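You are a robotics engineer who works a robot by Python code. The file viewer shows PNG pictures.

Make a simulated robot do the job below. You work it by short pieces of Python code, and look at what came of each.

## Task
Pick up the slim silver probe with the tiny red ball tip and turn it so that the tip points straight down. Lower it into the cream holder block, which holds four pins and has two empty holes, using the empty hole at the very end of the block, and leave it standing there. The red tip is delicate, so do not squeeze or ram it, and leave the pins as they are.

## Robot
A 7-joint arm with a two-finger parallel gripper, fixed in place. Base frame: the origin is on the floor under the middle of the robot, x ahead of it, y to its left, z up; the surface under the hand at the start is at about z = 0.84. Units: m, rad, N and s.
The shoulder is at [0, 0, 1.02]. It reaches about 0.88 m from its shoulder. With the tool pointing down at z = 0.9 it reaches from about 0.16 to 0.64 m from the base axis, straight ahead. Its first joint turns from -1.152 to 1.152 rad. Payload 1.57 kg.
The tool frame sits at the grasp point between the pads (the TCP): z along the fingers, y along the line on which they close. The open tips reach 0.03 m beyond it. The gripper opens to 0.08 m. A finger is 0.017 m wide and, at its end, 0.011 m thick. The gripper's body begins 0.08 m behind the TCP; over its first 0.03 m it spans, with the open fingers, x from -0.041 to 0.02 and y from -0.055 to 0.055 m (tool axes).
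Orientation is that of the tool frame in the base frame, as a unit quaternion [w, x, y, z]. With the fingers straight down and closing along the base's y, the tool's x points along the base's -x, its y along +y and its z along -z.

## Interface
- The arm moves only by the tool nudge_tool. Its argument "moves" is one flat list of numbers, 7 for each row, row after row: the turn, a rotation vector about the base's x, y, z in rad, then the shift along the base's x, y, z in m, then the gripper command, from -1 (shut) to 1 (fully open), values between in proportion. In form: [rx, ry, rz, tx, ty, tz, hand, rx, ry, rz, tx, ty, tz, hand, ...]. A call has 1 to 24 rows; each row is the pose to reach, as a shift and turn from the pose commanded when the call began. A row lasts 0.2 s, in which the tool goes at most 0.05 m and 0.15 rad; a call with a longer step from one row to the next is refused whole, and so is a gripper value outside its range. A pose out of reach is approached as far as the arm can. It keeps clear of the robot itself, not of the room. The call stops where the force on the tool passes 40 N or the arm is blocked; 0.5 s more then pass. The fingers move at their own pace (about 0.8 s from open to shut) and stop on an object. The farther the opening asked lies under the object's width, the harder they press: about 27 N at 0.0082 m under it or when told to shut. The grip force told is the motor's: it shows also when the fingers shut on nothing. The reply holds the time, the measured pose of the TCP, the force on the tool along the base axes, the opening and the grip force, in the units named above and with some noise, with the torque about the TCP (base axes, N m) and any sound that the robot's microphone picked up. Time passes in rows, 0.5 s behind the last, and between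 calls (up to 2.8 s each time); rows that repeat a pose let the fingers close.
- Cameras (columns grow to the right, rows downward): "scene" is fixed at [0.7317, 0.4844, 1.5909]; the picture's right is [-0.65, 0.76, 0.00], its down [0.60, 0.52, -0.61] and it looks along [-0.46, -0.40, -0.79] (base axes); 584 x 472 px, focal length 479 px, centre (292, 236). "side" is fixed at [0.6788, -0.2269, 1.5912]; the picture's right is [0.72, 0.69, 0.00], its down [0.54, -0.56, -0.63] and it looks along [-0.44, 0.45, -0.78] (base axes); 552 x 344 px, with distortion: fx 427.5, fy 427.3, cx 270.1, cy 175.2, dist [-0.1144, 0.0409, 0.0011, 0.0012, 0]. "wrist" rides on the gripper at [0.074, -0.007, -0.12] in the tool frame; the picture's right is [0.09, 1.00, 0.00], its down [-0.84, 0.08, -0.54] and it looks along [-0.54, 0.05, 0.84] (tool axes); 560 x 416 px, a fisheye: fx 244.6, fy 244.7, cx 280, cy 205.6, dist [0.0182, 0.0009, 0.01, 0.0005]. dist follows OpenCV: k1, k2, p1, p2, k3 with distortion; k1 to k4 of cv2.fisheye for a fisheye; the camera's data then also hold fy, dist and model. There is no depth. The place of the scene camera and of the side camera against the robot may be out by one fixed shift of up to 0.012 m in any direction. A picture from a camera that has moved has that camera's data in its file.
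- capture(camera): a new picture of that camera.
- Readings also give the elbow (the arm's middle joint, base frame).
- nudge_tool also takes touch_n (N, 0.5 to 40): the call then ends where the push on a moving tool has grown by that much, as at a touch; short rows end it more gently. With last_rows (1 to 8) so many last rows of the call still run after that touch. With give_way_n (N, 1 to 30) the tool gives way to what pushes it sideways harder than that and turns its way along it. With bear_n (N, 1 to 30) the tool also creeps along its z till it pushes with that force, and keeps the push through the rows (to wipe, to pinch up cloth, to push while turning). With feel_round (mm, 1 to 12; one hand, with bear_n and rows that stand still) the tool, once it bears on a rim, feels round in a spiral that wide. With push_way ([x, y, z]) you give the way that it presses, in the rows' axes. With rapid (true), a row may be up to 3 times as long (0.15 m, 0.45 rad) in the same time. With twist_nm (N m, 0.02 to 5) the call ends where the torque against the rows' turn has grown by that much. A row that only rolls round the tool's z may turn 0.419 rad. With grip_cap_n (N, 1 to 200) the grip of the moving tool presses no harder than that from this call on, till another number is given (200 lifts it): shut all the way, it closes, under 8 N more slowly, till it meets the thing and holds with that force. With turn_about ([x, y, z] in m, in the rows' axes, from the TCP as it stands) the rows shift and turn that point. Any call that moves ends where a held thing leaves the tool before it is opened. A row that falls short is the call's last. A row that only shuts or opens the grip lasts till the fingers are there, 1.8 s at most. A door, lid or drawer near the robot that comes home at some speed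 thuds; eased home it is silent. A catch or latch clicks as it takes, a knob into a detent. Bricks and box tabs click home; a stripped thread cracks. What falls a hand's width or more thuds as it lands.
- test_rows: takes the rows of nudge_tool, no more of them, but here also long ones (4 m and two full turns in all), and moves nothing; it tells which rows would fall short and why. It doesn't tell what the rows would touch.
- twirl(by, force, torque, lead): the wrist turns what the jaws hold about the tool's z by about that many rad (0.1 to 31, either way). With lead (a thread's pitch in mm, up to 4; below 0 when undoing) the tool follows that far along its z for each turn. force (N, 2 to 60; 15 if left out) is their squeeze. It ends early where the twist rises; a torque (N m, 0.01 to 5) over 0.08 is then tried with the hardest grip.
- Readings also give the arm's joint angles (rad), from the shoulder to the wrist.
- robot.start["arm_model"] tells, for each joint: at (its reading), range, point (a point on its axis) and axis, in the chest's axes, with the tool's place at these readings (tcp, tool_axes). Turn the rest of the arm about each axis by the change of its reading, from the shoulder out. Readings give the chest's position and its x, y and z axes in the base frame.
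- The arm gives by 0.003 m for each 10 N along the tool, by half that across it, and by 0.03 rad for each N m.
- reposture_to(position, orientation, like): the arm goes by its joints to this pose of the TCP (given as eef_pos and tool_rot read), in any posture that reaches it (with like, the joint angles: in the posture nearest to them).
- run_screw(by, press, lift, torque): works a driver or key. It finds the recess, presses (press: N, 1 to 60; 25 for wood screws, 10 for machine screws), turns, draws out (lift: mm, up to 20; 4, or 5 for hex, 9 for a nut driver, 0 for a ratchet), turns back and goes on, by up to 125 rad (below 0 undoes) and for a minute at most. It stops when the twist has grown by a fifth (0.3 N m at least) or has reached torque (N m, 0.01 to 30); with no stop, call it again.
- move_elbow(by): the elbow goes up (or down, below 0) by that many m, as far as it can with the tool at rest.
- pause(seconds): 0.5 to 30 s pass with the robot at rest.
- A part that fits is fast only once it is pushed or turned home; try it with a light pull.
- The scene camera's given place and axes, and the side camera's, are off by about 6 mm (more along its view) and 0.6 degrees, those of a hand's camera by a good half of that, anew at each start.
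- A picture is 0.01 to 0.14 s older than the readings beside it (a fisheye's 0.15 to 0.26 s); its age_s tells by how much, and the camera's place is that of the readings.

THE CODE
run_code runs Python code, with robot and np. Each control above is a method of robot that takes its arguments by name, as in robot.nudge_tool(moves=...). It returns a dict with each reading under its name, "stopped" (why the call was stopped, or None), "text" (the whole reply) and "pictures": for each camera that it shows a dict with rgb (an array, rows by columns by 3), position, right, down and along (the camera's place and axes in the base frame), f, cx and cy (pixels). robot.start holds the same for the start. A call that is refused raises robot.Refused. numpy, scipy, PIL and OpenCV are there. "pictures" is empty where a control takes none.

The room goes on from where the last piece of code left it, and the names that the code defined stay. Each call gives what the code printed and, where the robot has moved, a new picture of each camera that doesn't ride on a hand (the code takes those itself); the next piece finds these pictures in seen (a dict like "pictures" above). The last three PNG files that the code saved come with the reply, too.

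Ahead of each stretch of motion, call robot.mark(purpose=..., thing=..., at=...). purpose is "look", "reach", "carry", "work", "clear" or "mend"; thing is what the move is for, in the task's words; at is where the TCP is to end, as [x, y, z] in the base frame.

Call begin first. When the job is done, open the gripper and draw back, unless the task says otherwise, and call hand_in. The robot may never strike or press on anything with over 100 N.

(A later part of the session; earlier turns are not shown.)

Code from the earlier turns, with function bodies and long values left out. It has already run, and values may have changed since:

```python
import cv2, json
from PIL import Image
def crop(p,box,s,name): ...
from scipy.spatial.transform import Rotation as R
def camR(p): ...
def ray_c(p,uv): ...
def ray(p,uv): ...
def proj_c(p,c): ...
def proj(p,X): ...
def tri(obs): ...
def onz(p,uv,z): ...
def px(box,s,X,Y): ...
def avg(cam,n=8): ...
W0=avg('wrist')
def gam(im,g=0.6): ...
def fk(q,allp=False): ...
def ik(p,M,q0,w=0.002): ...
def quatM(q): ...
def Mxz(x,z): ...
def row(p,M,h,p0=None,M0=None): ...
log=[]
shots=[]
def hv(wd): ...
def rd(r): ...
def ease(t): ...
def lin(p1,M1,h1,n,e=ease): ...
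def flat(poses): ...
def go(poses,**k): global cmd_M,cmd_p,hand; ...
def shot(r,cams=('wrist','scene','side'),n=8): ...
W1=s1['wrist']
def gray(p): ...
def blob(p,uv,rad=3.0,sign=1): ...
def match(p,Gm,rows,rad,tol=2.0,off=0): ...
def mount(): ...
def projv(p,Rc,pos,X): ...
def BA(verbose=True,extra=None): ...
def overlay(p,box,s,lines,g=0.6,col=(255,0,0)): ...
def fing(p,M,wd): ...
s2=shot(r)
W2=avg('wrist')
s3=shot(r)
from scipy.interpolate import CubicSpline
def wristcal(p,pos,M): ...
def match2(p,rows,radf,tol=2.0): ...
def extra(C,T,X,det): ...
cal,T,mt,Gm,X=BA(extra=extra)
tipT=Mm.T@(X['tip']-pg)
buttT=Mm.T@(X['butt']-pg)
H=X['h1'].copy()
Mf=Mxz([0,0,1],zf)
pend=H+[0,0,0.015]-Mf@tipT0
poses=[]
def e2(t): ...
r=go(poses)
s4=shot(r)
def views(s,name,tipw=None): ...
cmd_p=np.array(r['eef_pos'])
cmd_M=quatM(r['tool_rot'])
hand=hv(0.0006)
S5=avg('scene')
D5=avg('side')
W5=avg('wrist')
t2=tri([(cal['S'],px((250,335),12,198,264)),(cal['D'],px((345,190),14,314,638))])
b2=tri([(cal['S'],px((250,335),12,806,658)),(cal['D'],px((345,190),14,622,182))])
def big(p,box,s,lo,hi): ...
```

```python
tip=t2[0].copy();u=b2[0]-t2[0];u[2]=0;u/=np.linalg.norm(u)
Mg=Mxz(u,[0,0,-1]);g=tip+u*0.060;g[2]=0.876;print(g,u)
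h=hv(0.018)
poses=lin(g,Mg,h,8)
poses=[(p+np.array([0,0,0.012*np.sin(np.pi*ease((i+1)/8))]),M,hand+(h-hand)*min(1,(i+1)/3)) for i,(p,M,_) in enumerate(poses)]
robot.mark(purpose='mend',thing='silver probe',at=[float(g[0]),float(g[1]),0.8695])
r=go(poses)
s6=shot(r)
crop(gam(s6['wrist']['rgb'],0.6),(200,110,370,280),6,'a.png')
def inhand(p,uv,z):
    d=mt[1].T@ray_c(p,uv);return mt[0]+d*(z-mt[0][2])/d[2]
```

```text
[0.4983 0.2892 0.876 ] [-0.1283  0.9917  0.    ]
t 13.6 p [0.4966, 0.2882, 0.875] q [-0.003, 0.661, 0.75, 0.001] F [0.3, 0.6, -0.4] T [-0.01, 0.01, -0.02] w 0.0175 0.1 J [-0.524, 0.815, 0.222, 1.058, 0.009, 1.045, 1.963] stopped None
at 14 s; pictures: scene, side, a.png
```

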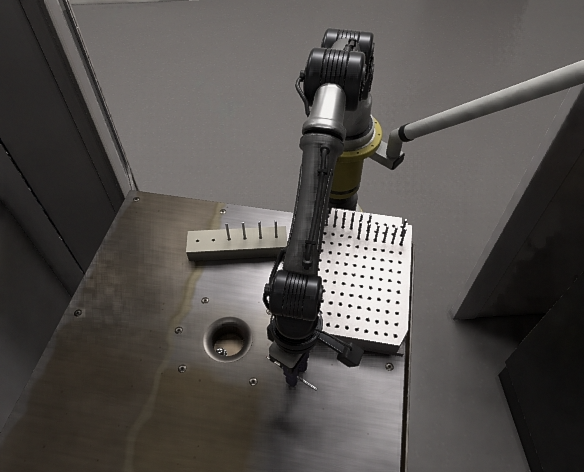

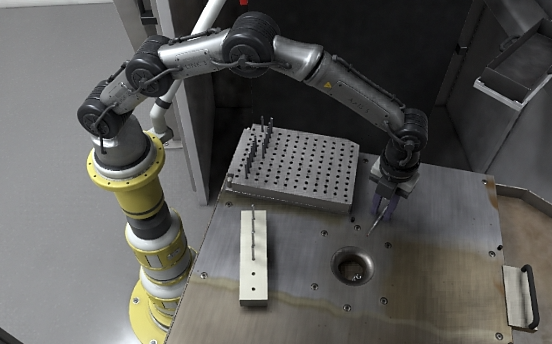

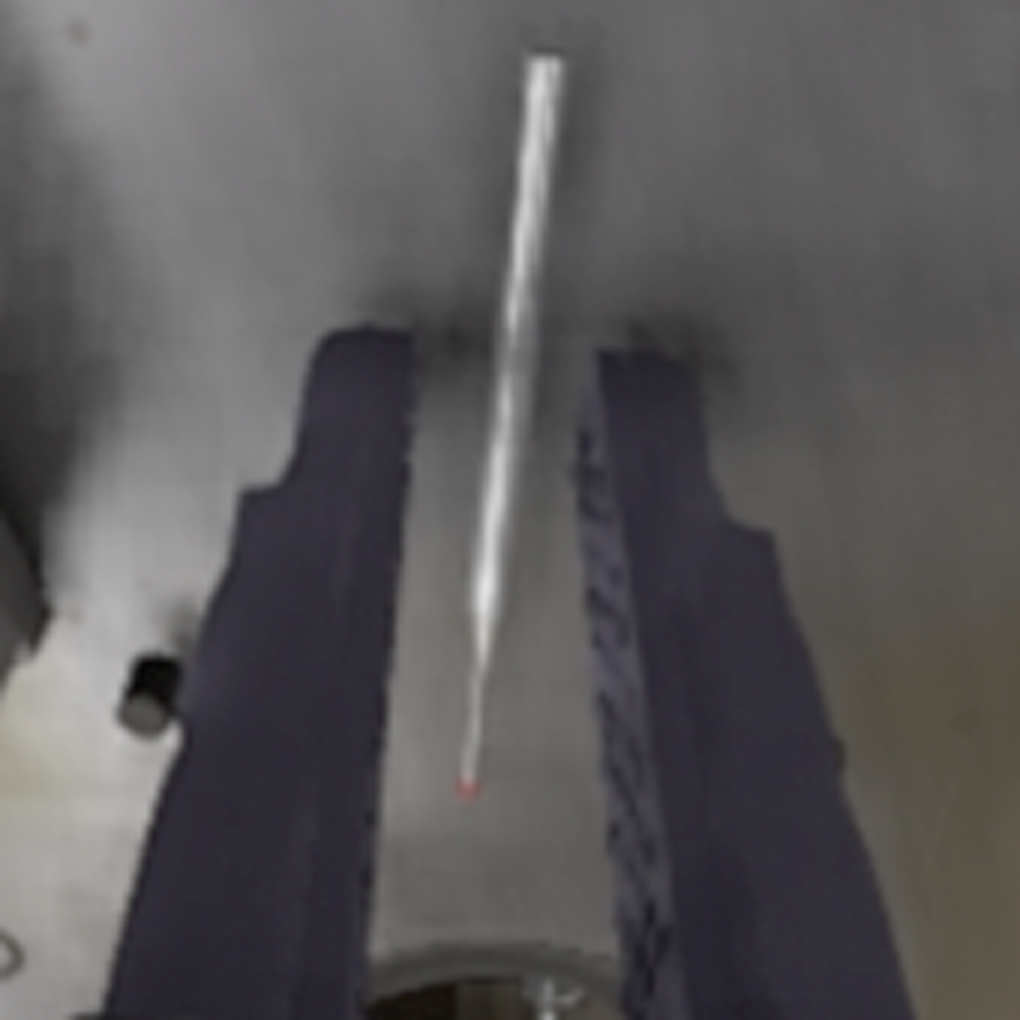

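```python
W6=s6['wrist']
print(inhand(W6,px((200,110),6,468,788),0.033),inhand(W6,px((200,110),6,546,55),0.033))
p0=cmd_p.copy()
poses=[(p0+[0.0013*min(1,i/3),0.0005*min(1,i/3),-0.001*i],Mg,hand) for i in range(1,11)]
robot.mark(purpose='mend',thing='silver probe',at=[float(g[0]),float(g[1]),0.8695])
r=go(poses,touch_n=4.0)
print(r['text'])
```

```text
[-0.0586  0.0019  0.033 ] [0.0401 0.0011 0.033 ]
t 15.7 p [0.4983, 0.2911, 0.8703] q [-0.003, 0.661, 0.75, 0.001] F [0.2, -0.7, -0.1] T [-0.01, 0.0, -0.01] w 0.0175 0.0 J [-0.524, 0.826, 0.223, 1.051, 0.009, 1.042, 1.963] stopped stopped in row 8: the force on the tool changed by as much as was asked; the commanded pose now lies on the row's line, as far along as the tool got
time_s: 15.7
eef_pos: [0.4983, 0.2911, 0.8703]
tool_rot: [-0.003, 0.661, 0.75, 0.001]
ft_force: [0.2, -0.7, -0.1]
wrist_torque: [-0.01, 0.0, -0.01]
gripper_width: 0.0175
grasp_force: 0.0
joint angles: [-0.524, 0.826, 0.223, 1.051, 0.009, 1.042, 1.963]
elbow: [0.2677, 0.1552, 1.2117]
joints allow a turn about the tool's z of: [1.047, -4.887]
chest position: [-0.0001, -0.0007, 1.0199]
chest axes: [[1.0, 0.0, 0.0], [0.0, 1.0, 0.0], [0.0, 0.0, 1.0]]
stopped in row 8: the force on the tool changed by as much as was asked; the commanded pose now lies on the row's line, as far along as the tool got
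at 16 s; pictures: scene, side
```

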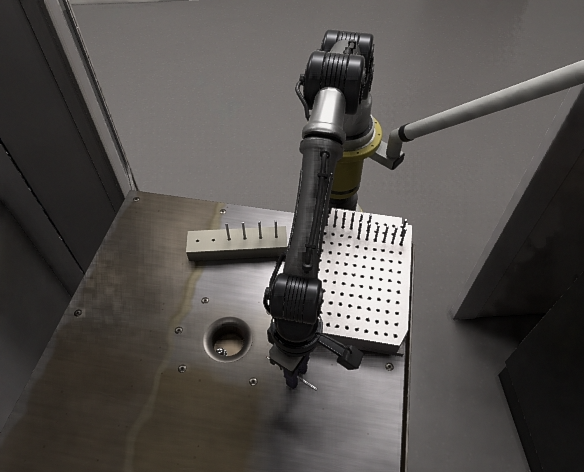

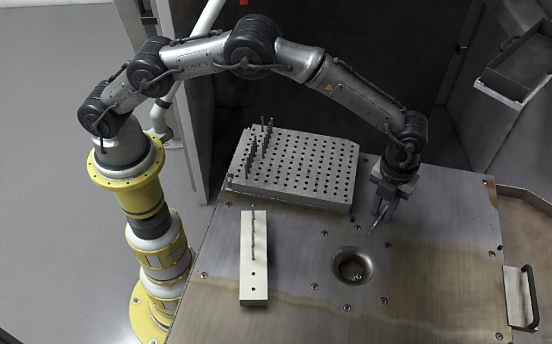

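```python
cmd_p=np.array([p0[0]+0.0013,p0[1]+0.0005,0.8703])
s7=shot(r,cams=('wrist',))
pp=cmd_p.copy()
r=go([(pp-[0,0,0.00075],Mg,hand)]+[(pp-[0,0,0.0015],Mg,hand)]*3)
print(r['text'])
s8=shot(r,cams=('wrist',))
a=cv2.resize(gam(s7['wrist']['rgb'],0.6)[105:255,240:330],None,fx=8,fy=8,interpolation=cv2.INTER_CUBIC)
b=cv2.resize(gam(s8['wrist']['rgb'],0.6)[105:255,240:330],None,fx=8,fy=8,interpolation=cv2.INTER_CUBIC)
Image.fromarray(np.hstack([a,b])).save('a.png')
print(s7['wrist']['position'],s8['wrist']['position'])
```

```text
t 16.6 p [0.4984, 0.2911, 0.8703] q [-0.003, 0.661, 0.75, 0.002] F [-1.5, -1.2, 3.1] T [-0.02, 0.02, -0.01] w 0.0175 0.0 J [-0.524, 0.826, 0.223, 1.051, 0.007, 1.04, 1.965] stopped None
time_s: 16.6
eef_pos: [0.4984, 0.2911, 0.8703]
tool_rot: [-0.003, 0.661, 0.75, 0.002]
ft_force: [-1.5, -1.2, 3.1]
mean force: [-1.82, -0.67, 3.85]
wrist_torque: [-0.02, 0.02, -0.01]
gripper_width: 0.0175
grasp_force: 0.0
joint angles: [-0.524, 0.826, 0.223, 1.051, 0.007, 1.04, 1.965]
elbow: [0.2677, 0.1552, 1.2117]
joints allow a turn about the tool's z of: [1.047, -4.887]
chest position: [-0.0002, -0.0007, 1.0199]
chest axes: [[1.0, 0.0, 0.0001], [0.0, 1.0, 0.0], [-0.0001, 0.0, 1.0]]
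[0.4822 0.3602 0.991 ] [0.4822 0.3603 0.991 ]
at 17 s; pictures: scene, side, a.png
```

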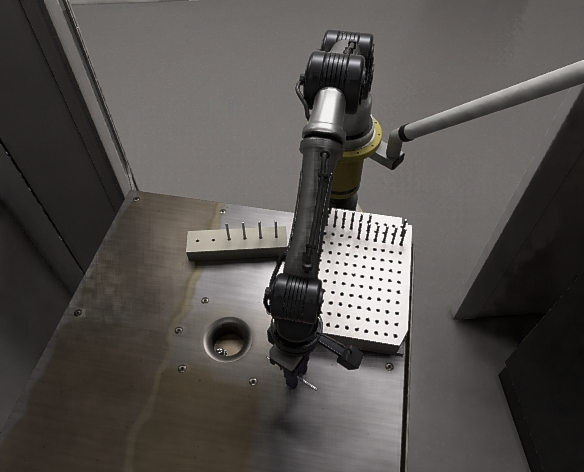

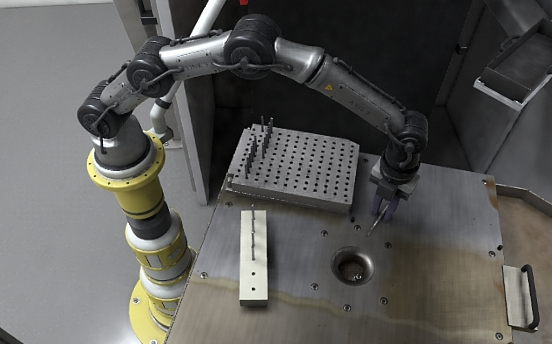

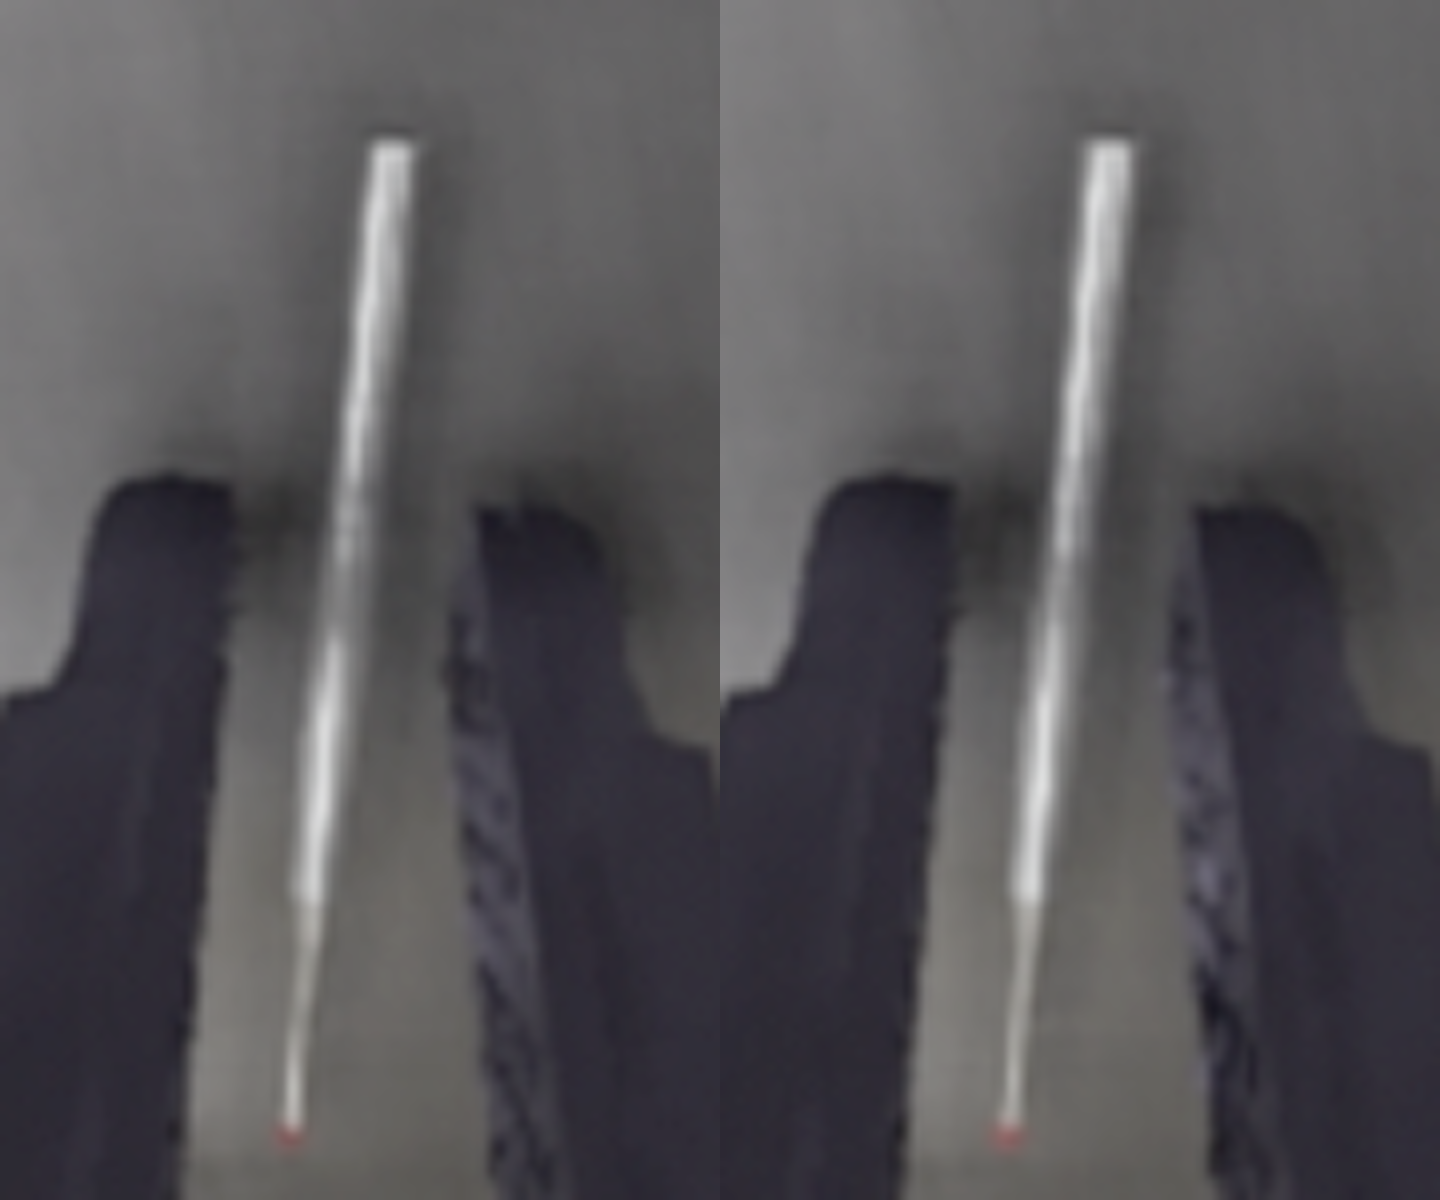

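```python
robot.mark(purpose='mend',thing='silver probe',at=[float(g[0]),float(g[1]),0.8723])
r=go([(cmd_p.copy(),Mg,-1.0)]*2,grip_cap_n=200)
print(r['text'])
s9=shot(r,cams=('wrist','side'),n=12)
pp=cmd_p.copy()
r=go([(pp+[0,0,0.002],Mg,-1.0)]+[(pp+[0,0,0.0035],Mg,-1.0)]*4)
print(r['text'])
s10=shot(r,cams=('wrist','side'),n=12)
def buttpx(p,x0=286,x1=293,ya=112,yb=135):
    gq=gray(p);pr=gq[ya:yb,x0:x1].max(1);lo=np.median(pr[:4]);hi=np.median(pr[-6:]);th=(lo+hi)/2
    i=np.argmax(pr>th);return ya+i-1+(th-pr[i-1])/(pr[i]-pr[i-1])+.5
print([buttpx(s['wrist']) for s in(s7,s8,s9,s10)])
def strip(ss,name,box=(250,105,320,225),s=7):
    x0,y0,x1,y1=box
    Image.fromarray(np.hstack([cv2.resize(gam(q['wrist']['rgb'],0.6)[y0:y1,x0:x1],None,fx=s,fy=s,interpolation=cv2.INTER_CUBIC) for q in ss])).save(name)
strip([s8,s9,s10],'a.png')
```

```text
t 17.4 p [0.4984, 0.2914, 0.8703] q [-0.003, 0.661, 0.75, 0.002] F [-0.8, 0.1, 3.8] T [-0.04, 0.05, -0.01] w 0.0034 26.5 J [-0.525, 0.826, 0.223, 1.051, 0.007, 1.04, 1.965] stopped None
time_s: 17.4
eef_pos: [0.4984, 0.2914, 0.8703]
tool_rot: [-0.003, 0.661, 0.75, 0.002]
ft_force: [-0.8, 0.1, 3.8]
mean force: [-0.97, -0.24, 3.8]
wrist_torque: [-0.04, 0.05, -0.01]
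gripper_width: 0.0034
grasp_force: 26.5
joint angles: [-0.525, 0.826, 0.223, 1.051, 0.007, 1.04, 1.965]
elbow: [0.2677, 0.1552, 1.2117]
joints allow a turn about the tool's z of: [1.047, -4.887]
chest position: [-0.0002, -0.0007, 1.0199]
chest axes: [[1.0, 0.0, 0.0001], [0.0, 1.0, 0.0], [-0.0001, 0.0, 1.0]]
t 18.5 p [0.4979, 0.288, 0.8722] q [-0.003, 0.661, 0.75, 0.002] F [-0.5, 0.1, -0.3] T [-0.03, -0.02, -0.03] w 0.0034 27.0 J [-0.524, 0.822, 0.223, 1.052, 0.007, 1.042, 1.965] stopped None
time_s: 18.5
eef_pos: [0.4979, 0.288, 0.8722]
tool_rot: [-0.003, 0.661, 0.75, 0.002]
ft_force: [-0.5, 0.1, -0.3]
mean force: [0.16, -0.04, -0.34]
wrist_torque: [-0.03, -0.02, -0.03]
gripper_width: 0.0034
grasp_force: 27.0
joint angles: [-0.524, 0.822, 0.223, 1.052, 0.007, 1.042, 1.965]
elbow: [0.2693, 0.1566, 1.2144]
joints allow a turn about the tool's z of: [1.047, -4.887]
chest position: [-0.0001, -0.0007, 1.0199]
chest axes: [[1.0, 0.0, 0.0], [0.0, 1.0, 0.0], [0.0, 0.0, 1.0]]
[np.float64(123.13667385057471), np.float64(123.06068313953489), np.float64(123.49671322925226), np.float64(123.58196924603175)]
at 19 s; pictures: scene, side, a.png
```

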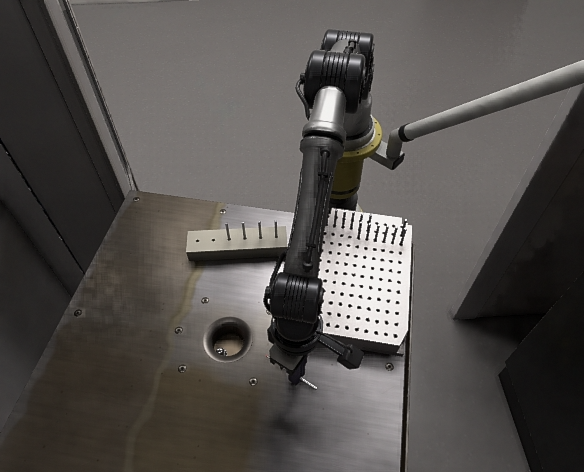

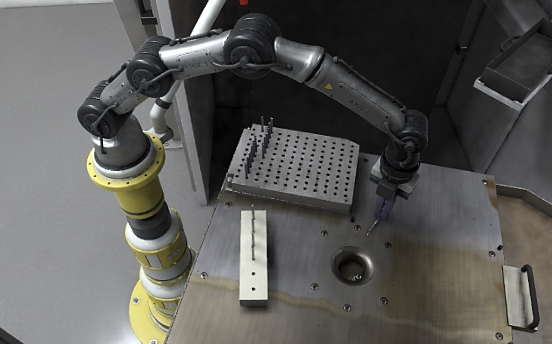

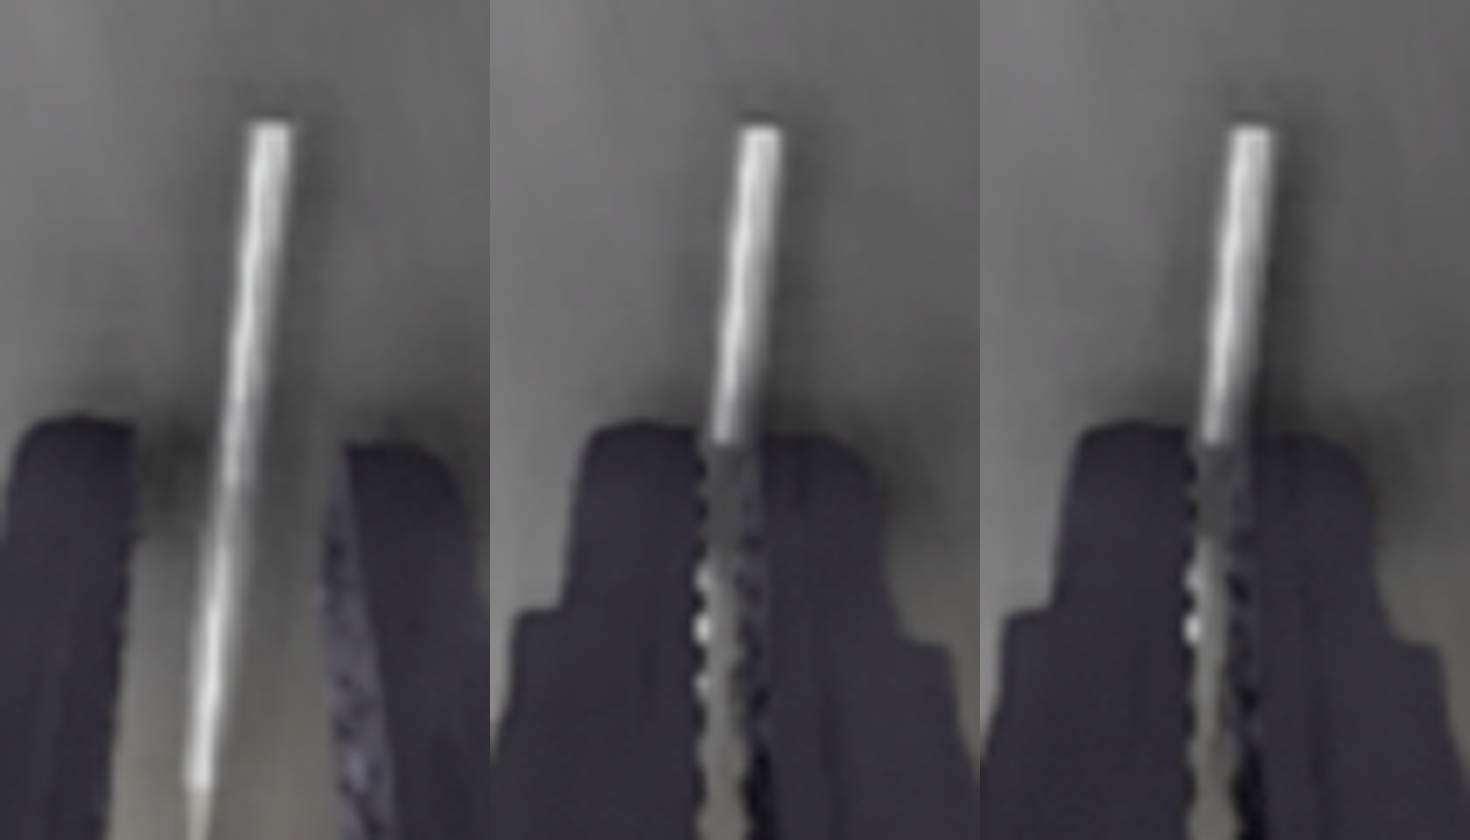

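```python
r=robot.pause(seconds=2.0);rd(r);print(r['text'])
s11=shot(r,cams=('wrist','side'),n=12)
print([buttpx(s['wrist']) for s in(s9,s10,s11)])
strip([s9,s10,s11],'a.png')
Image.fromarray(np.hstack([cv2.resize(gam(q['side']['rgb'],0.7)[200:245,358:398],None,fx=14,fy=14,interpolation=cv2.INTER_CUBIC) for q in(s9,s10,s11)])).save('b.png')
for q in(s9,s10,s11):
    f_=q['side']['rgbf'][231:240,363:372];red=np.clip(f_[...,0]-f_[...,1]-3,0,None);yy,xx=np.mgrid[231:240,363:372]
    print((red*(xx+.5)).sum()/red.sum(),(red*(yy+.5)).sum()/red.sum(),q['wrist']['position'])
```

```text
t 20.5 p [0.4979, 0.288, 0.8724] q [-0.003, 0.661, 0.75, 0.002] F [-0.3, 0.9, -0.4] T [0.01, -0.02, 0.01] w 0.0034 26.9 J [-0.524, 0.822, 0.223, 1.052, 0.007, 1.042, 1.965] stopped None
time_s: 20.5
eef_pos: [0.4979, 0.288, 0.8724]
tool_rot: [-0.003, 0.661, 0.75, 0.002]
ft_force: [-0.3, 0.9, -0.4]
mean force: [-0.06, -0.22, -0.17]
wrist_torque: [0.01, -0.02, 0.01]
gripper_width: 0.0034
grasp_force: 26.9
joint angles: [-0.524, 0.822, 0.223, 1.052, 0.007, 1.042, 1.965]
elbow: [0.2693, 0.1566, 1.2144]
chest position: [-0.0001, -0.0007, 1.0199]
chest axes: [[1.0, 0.0, 0.0], [0.0, 1.0, 0.0], [0.0, 0.0, 1.0]]
[np.float64(123.49671322925226), np.float64(123.58196924603175), np.float64(123.59164149043303)]
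366.9559800664452 235.2757475083056 [0.4821 0.3606 0.991 ]
367.2850931677018 234.8981366459627 [0.4822 0.3606 0.9932]
366.8385518590998 234.82485322896275 [0.4823 0.3606 0.9933]
at 21 s; pictures: scene, side, a.png, b.png
```

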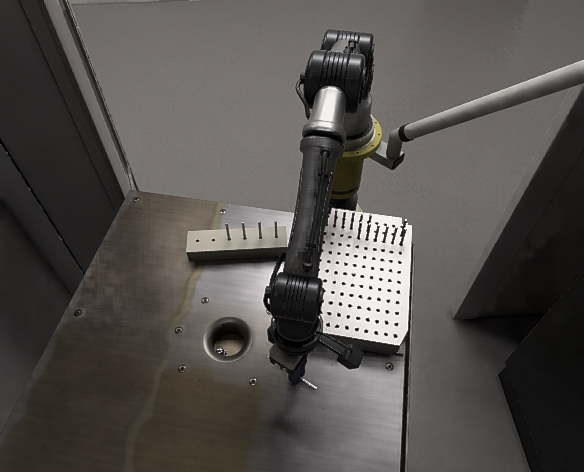

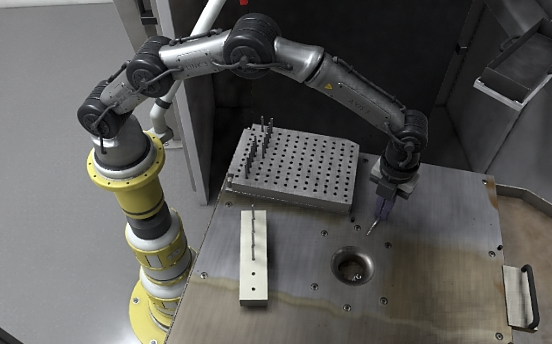

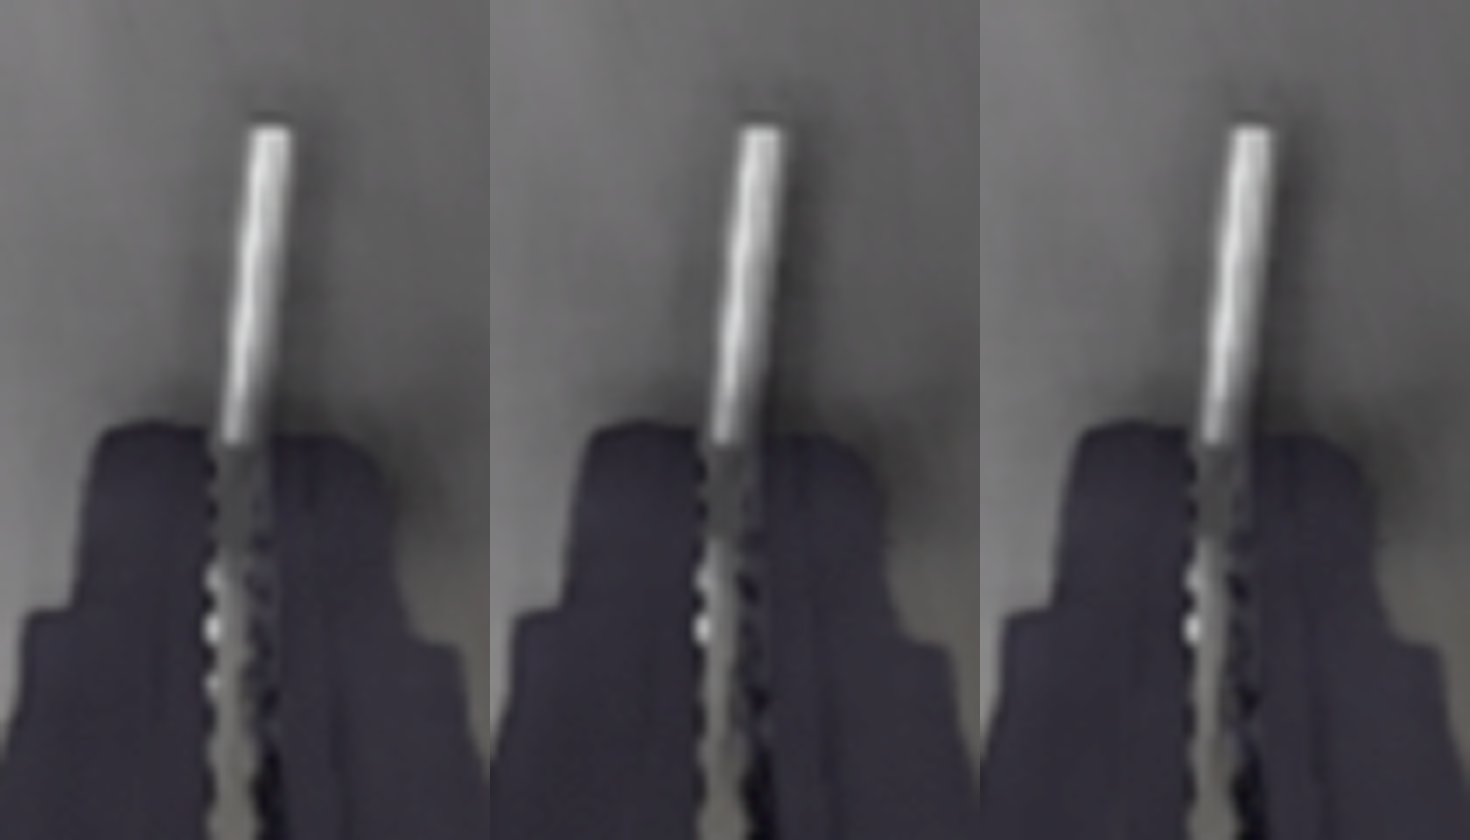

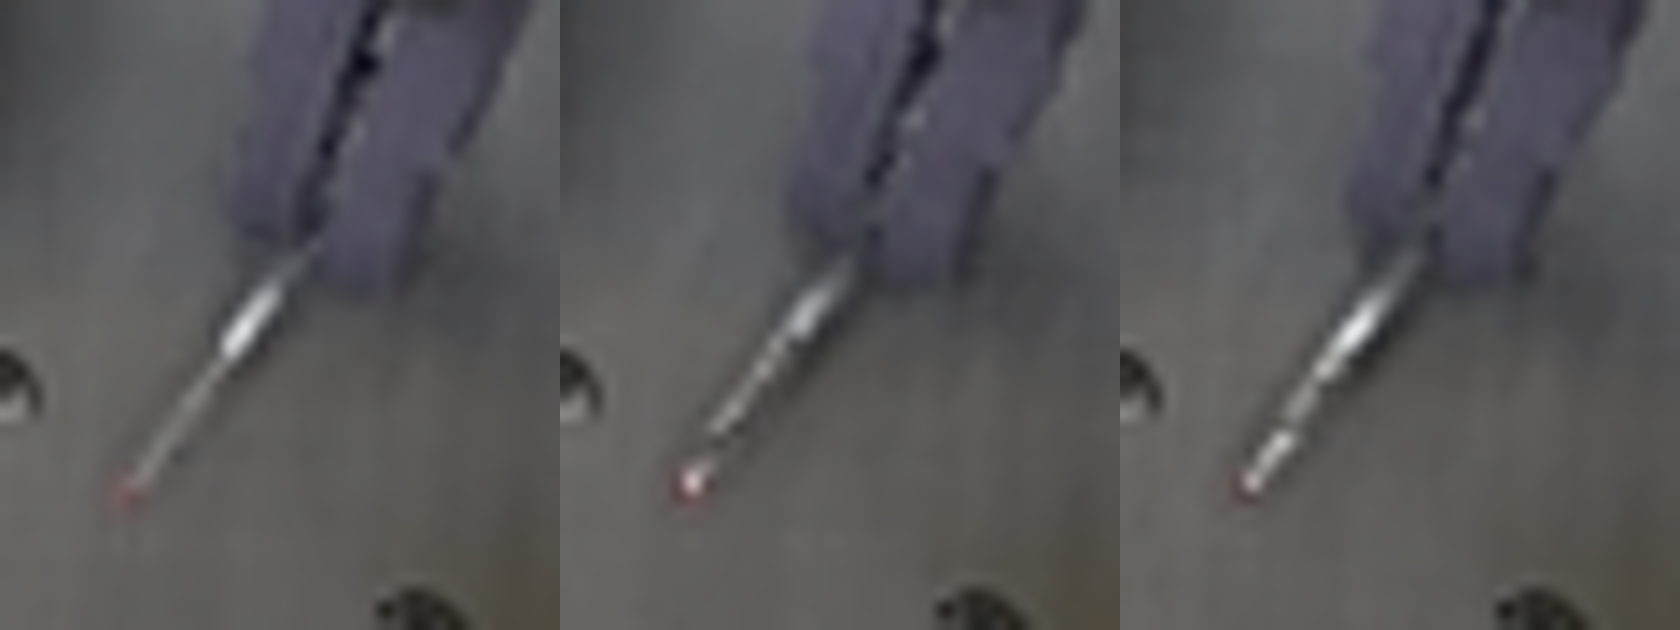

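```python
# the wrist camera's reported place is the steadiest measure of the hand's pose
allw=[s for s in shots if 'wrist' in s]
mR0=R.from_matrix([camR(s['wrist'])@s['M'] for s in allw]).mean().as_matrix()
offs=np.array([(camR(s['wrist']).T@mR0).T@(s['wrist']['position']-s['p']) for s in allw]);mc0=offs.mean(0);print(mc0,offs.std(0))
def toolpose(s):
    M=camR(s['wrist']).T@mR0;return s['wrist']['position']-M@mc0,M
for s in(s2,s8,s9,s11):print(toolpose(s)[0],s['p'])
print(cmd_p)
tipT=inhand(s8['wrist'],px((240,105),8,1008-720,1137),0.028);buttT=inhand(s8['wrist'],px((240,105),8,1110-720,141),0.028);print(tipT,buttT)
tipT0=np.array([tipT[0]-0.0003,0,0.028]);buttT0=np.array([buttT[0]-0.0003,0,0.028])
pend=H+[0,0,0.015]-Mf@tipT0;print('end',pend)
ub=(X['p6top']-X['p3top'])/3
obst=[np.r_[(X['p3top']+ub*k)[:2],z] for k in range(4) for z in np.linspace(0.87,0.918,7)]
obst+=[np.array([1,i,j])@Gm for i in np.linspace(-1.2,10,14) for j in np.linspace(-1,11.6,20)]
obst+=[np.array([1,i,j])@Gm+[0,0,0.047] for i in range(10) for j in(1,2)]
obst+=[X['c1']+(X['c2']-X['c1'])*a+(X['c4']-X['c1'])*b for a in np.linspace(0,1,5) for b in np.linspace(0,1,16)]
obst=np.array(obst)
def clear(p,M):
    L=(obst-p)@M
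    def box(lo,hi): return np.linalg.norm(np.maximum(0,np.maximum(np.array(lo)-L,L-np.array(hi))),axis=1).min()
    return np.round([box([tipT0[0],-.002,.026],[buttT0[0],.002,.03]),box([-.009,-.022,-.08],[.009,.022,.03]),box([-.042,-.06,-.15],[.03,.06,-.08]),box([-.05,-.055,-.275],[.05,.055,-.13])],3)
way=np.array([cmd_p,[0.495,0.279,0.897],[0.468,0.205,0.953],[0.443,0.105,0.995],[0.419,0.005,0.998],pend+[0.0007,0.005,0.025],pend])
rot=np.array([0,0.02,0.28,0.62,0.92,1,1.])
d=np.r_[0,np.cumsum(np.linalg.norm(np.diff(way,axis=0),axis=1))];print(d);d/=d[-1]
from scipy.interpolate import PchipInterpolator
cs_=CubicSpline(d,way,bc_type='natural');ra=PchipInterpolator(d,rot)
rv=R.from_matrix(Mf@cmd_M.T).as_rotvec();M00=cmd_M.copy()
def path(s): return (cs_(s),R.from_rotvec(rv*float(ra(s))).as_matrix()@M00,-1.0)
sm=0.24
posesA=[path(sm*ease(i/12)) for i in range(1,13)]
posesB=[path(sm+(1-sm)*ease(i/24)) for i in range(1,25)]
q=np.array(log[-1]['joint angles'])
for i,(p,M,_) in enumerate(posesA+posesB):
    q,e=ik(p,M,q)
    if i%2: print(i,p,'tip',p+M@tipT0,'clear',clear(p,M),'q',np.round(q,2),round(e,4))
print(robot.test_rows(moves=flat((posesA+posesB)[1::2]))['text'])
```

```text
[ 0.0726 -0.0076 -0.1211] [0.0014 0.0008 0.0007]
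[0.5091 0.3861 0.8704] [0.5102 0.3877 0.8698]
[0.4986 0.29   0.8695] [0.4984 0.2911 0.8703]
[0.4985 0.2903 0.8695] [0.4984 0.2914 0.8703]
[0.4985 0.2902 0.8718] [0.4979 0.288  0.8724]
[0.4996 0.2897 0.8723]
[-0.0606  0.0005  0.028 ] [ 0.0389 -0.0003  0.028 ]
end [ 0.408  -0.0386  0.9442]
[0.     0.0273 0.1239 0.2352 0.3381 0.3874 0.4129]
1 [0.4985 0.2871 0.8792] tip [0.5062 0.2268 0.8509] clear [0.062 0.045 0.08  0.13 ] q [-0.52  0.81  0.22  1.05  0.    1.06  1.96] 0.0
3 [0.4953 0.2797 0.8957] tip [0.5026 0.22   0.8661] clear [0.053 0.039 0.095 0.145] q [-0.51  0.76  0.23  1.1   0.02  1.04  1.95] 0.0
5 [0.4898 0.2663 0.9138] tip [0.496  0.2082 0.8809] clear [0.046 0.029 0.11  0.16 ] q [-0.48  0.66  0.25  1.19  0.07  0.97  1.92] 0.0
7 [0.4831 0.2489 0.9285] tip [0.4878 0.194  0.8903] clear [0.043 0.025 0.119 0.169] q [-0.42  0.54  0.3   1.31  0.17  0.85  1.86] 0.0
9 [0.4776 0.2336 0.9382] tip [0.4813 0.182  0.8954] clear [0.045 0.031 0.125 0.165] q [-0.37  0.45  0.35  1.4   0.29  0.75  1.76] 0.0
11 [0.4753 0.2272 0.9417] tip [0.4787 0.1772 0.8972] clear [0.047 0.034 0.126 0.159] q [-0.35  0.41  0.36  1.44  0.35  0.72  1.72] 0.0
13 [0.4734 0.2217 0.9446] tip [0.4766 0.173  0.8987] clear [0.05  0.038 0.128 0.153] q [-0.33  0.38  0.38  1.46  0.4   0.69  1.67] 0.0
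15 [0.4684 0.2064 0.9523] tip [0.4711 0.1614 0.9027] clear [0.059 0.049 0.121 0.14 ] q [-0.28  0.3   0.43  1.53  0.55  0.64  1.53] 0.0
17 [0.4617 0.1834 0.9635] tip [0.4642 0.1442 0.9092] clear [0.077 0.066 0.105 0.125] q [-0.2   0.18  0.53  1.59  0.81  0.6   1.3 ] 0.0
19 [0.4543 0.1548 0.9767] tip [0.4575 0.1239 0.9172] clear [0.102 0.089 0.088 0.113] q [-0.08  0.04  0.68  1.63  1.13  0.63  1.  ] 0.0
21 [0.4467 0.1217 0.9896] tip [0.4518 0.1012 0.926 ] clear [0.094 0.11  0.077 0.108] q [ 0.06 -0.09  0.83  1.65  1.41  0.75  0.74] 0.0
23 [0.4386 0.0854 1.    ] tip [0.4468 0.076  0.9342] clear [0.08  0.096 0.075 0.11 ] q [ 0.21 -0.16  0.95  1.69  1.61  0.93  0.56] 0.0
25 [0.4297 0.0476 1.0045] tip [0.4424 0.0495 0.9387] clear [0.063 0.085 0.076 0.117] q [ 0.36 -0.17  1.05  1.71  1.74  1.13  0.44] 0.0
27 [0.4207 0.0115 1.    ] tip [0.4376 0.022  0.9359] clear [0.051 0.074 0.083 0.128] q [ 0.49 -0.13  1.13  1.7   1.8   1.31  0.37] 0.0
29 [ 0.4126 -0.0189  0.9863] tip [ 0.4328 -0.0028  0.9244] clear [0.05  0.064 0.093 0.134] q [ 0.59 -0.06  1.19  1.66  1.81  1.45  0.32] 0.0
31 [ 0.4085 -0.0345  0.9672] tip [ 0.43   -0.0165  0.9063] clear [0.038 0.054 0.094 0.134] q [0.63 0.01 1.23 1.61 1.8  1.5  0.28] 0.0
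33 [ 0.408  -0.038   0.9506] tip [ 0.4295 -0.02    0.8897] clear [0.021 0.045 0.087 0.131] q [0.64 0.06 1.25 1.57 1.79 1.51 0.25] 0.0
35 [ 0.408  -0.0386  0.9442] tip [ 0.4295 -0.0206  0.8833] clear [0.015 0.042 0.085 0.13 ] q [0.65 0.08 1.26 1.56 1.79 1.52 0.24] 0.0
every row is in reach
at 21 s; pictures: scene, side
```

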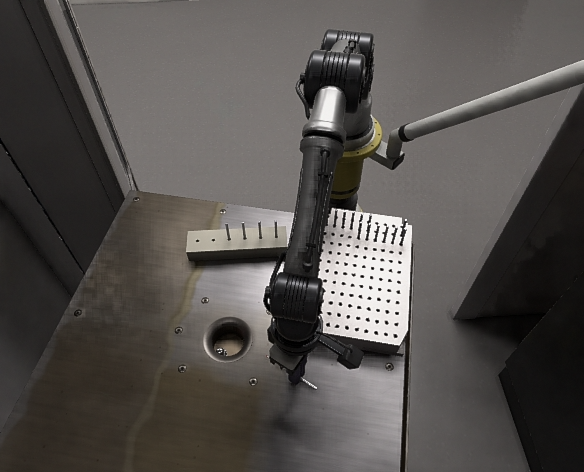

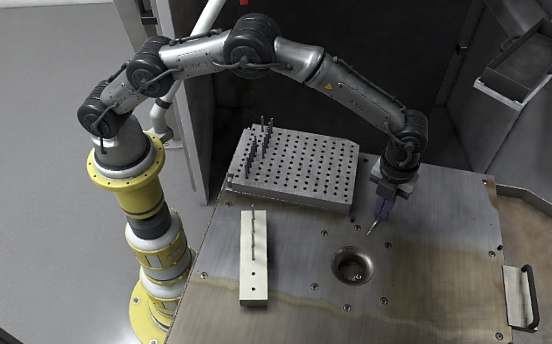

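```python
sm=0.13
posesA=[path(sm*ease(i/7)) for i in range(1,8)]
posesB=[path(sm+(1-sm)*ease(i/24)) for i in range(1,25)]
robot.mark(purpose='carry',thing='silver probe',at=[float(v) for v in pend])
r=go(posesA)
s12=shot(r,n=12)
print([buttpx(s['wrist']) for s in(s9,s11,s12)])
strip([s9,s11,s12],'a.png')
pp,MM=toolpose(s12);print(pp,cmd_p)
Image.fromarray(overlay(dict(cal['D'],rgb=s12['side']['rgb']),(345,165,415,235),14,[pp+MM@tipT0,pp+MM@buttT0],0.7)).save('b.png')
f=np.array(flat(posesB)).reshape(-1,7)
print('steps',np.linalg.norm(np.diff(f[:,3:6],axis=0),axis=1).max(),np.linalg.norm(np.diff(f[:,:3],axis=0),axis=1).max())
```

```text
t 22.2 p [0.4867, 0.2629, 0.9168] q [-0.019, 0.679, 0.731, 0.054] F [-0.4, 0.7, -0.8] T [0.03, -0.04, -0.03] w 0.0034 27.0 J [-0.464, 0.627, 0.271, 1.222, 0.093, 0.939, 1.911] stopped None
[np.float64(123.49671322925226), np.float64(123.59164149043303), np.float64(123.54050736497545)]
[0.488  0.2627 0.9172] [0.4887 0.2635 0.9166]
steps 0.02238837520234434 0.1277557392003723
at 22 s; pictures: scene, side, a.png, b.png
```

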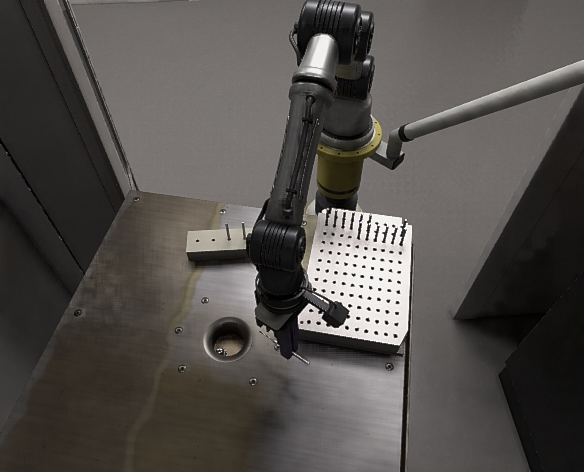

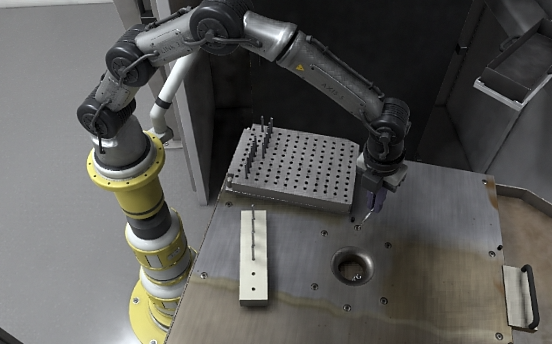

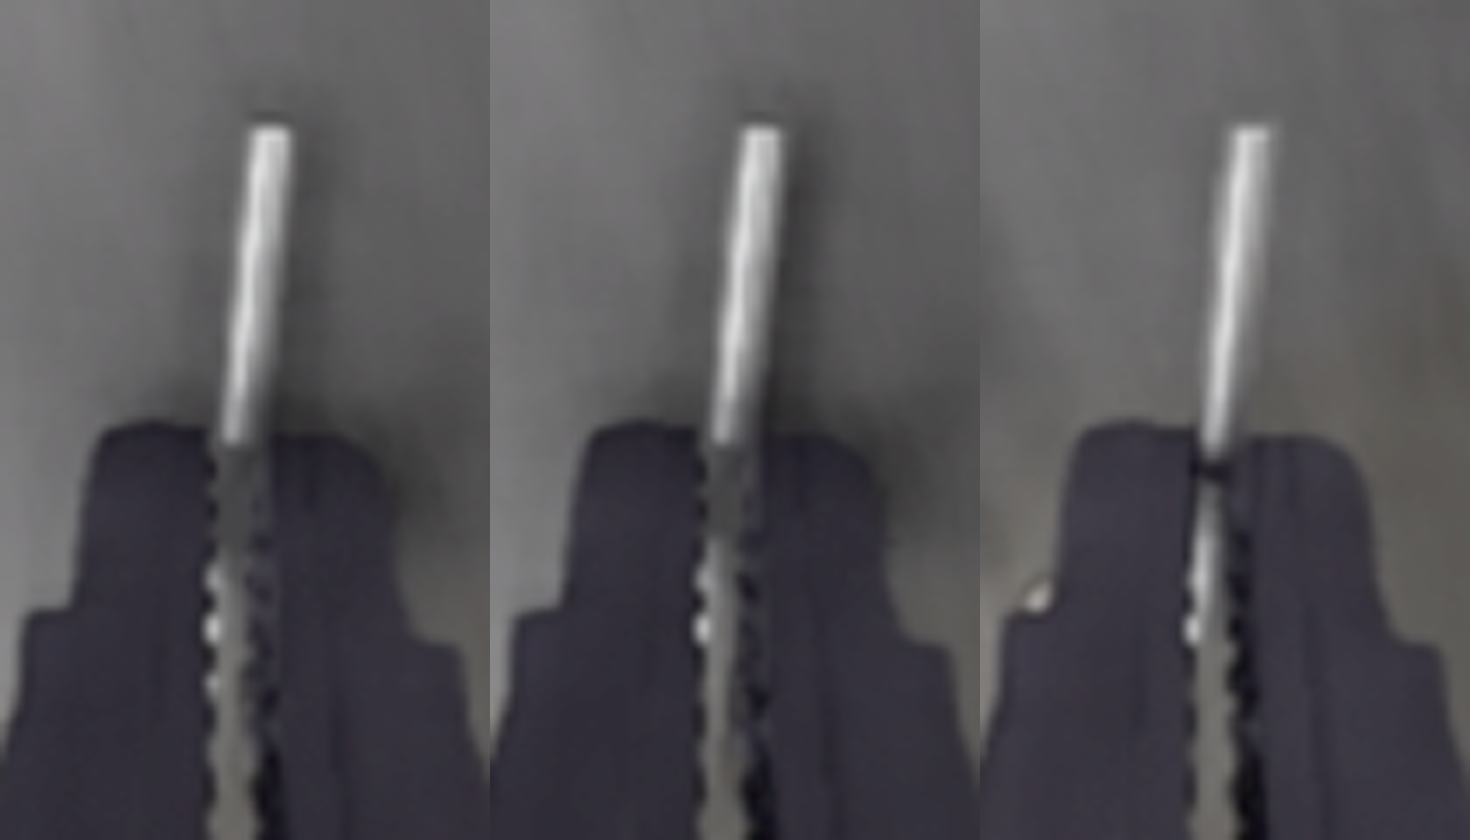

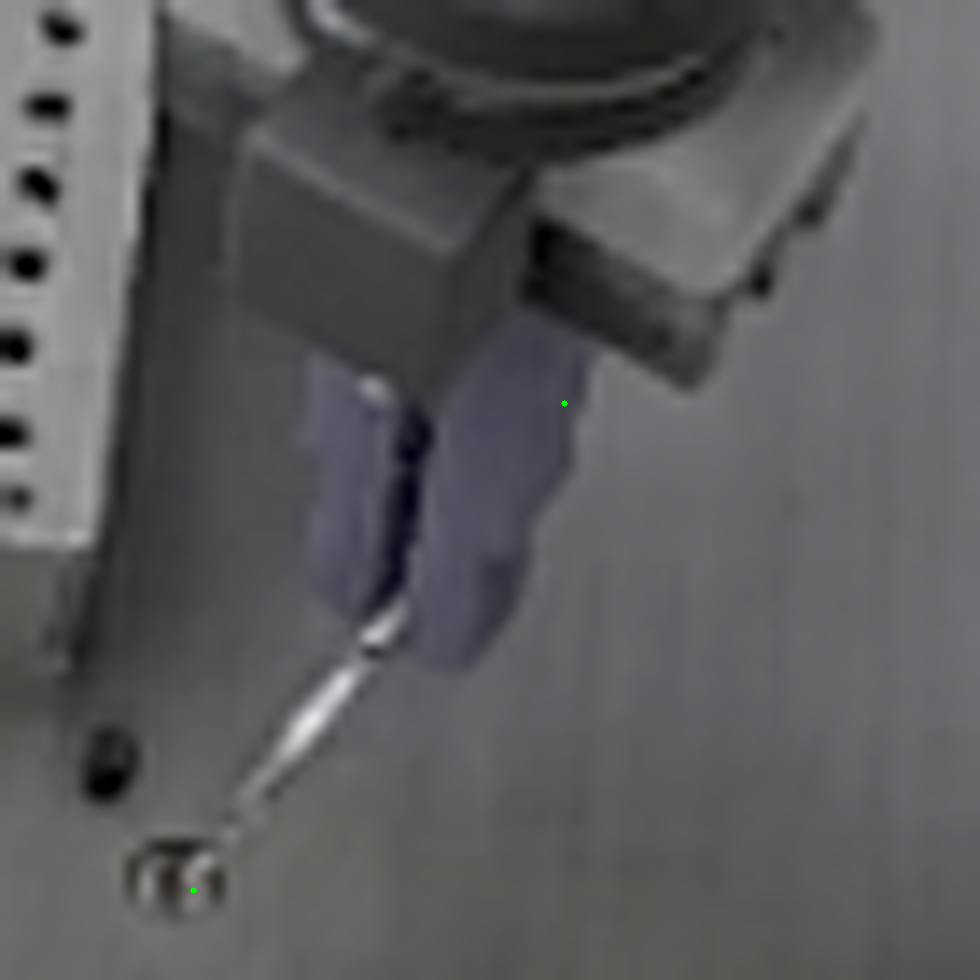

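```python
robot.mark(purpose='carry',thing='silver probe',at=[float(v) for v in pend])
r=go(posesB)
print(r['text'])
s13=shot(r,n=12)
print([buttpx(s['wrist']) for s in(s9,s12,s13)])
pp,MM=toolpose(s13);print(pp,cmd_p,R.from_matrix(MM@cmd_M.T).as_rotvec())
crop(gam(s13['wrist']['rgb'],0.7),(0,0,560,416),2,'a.png')
views(s13,'b.png')
views(s13,'c.png',[pp+MM@tipT0,pp+MM@buttT0,H])
```

```text
t 27.3 p [0.4067, -0.0394, 0.9442] q [-0.243, 0.665, 0.24, 0.665] F [0.2, 0.3, -0.1] T [0.0, -0.01, 0.0] w 0.0034 26.7 J [0.654, 0.117, 1.21, 1.599, 1.784, 1.525, 0.218] stopped None
time_s: 27.3
eef_pos: [0.4067, -0.0394, 0.9442]
tool_rot: [-0.243, 0.665, 0.24, 0.665]
ft_force: [0.2, 0.3, -0.1]
wrist_torque: [0.0, -0.01, 0.0]
gripper_width: 0.0034
grasp_force: 26.7
joint angles: [0.654, 0.117, 1.21, 1.599, 1.784, 1.525, 0.218]
elbow: [0.1655, -0.1269, 1.2206]
joints allow a turn about the tool's z of: [2.967, -3.316]
chest position: [-0.0001, -0.0007, 1.0199]
chest axes: [[1.0, 0.0, 0.0], [0.0, 1.0, 0.0], [0.0, 0.0, 1.0]]
[np.float64(123.49671322925226), np.float64(123.54050736497545), np.float64(111.81087824351297)]
[ 0.4057 -0.0398  0.9444] [ 0.408  -0.0386  0.9442] [0.0052 0.0039 0.0008]
at 27 s; pictures: scene, side, a.png, b.png, c.png
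```

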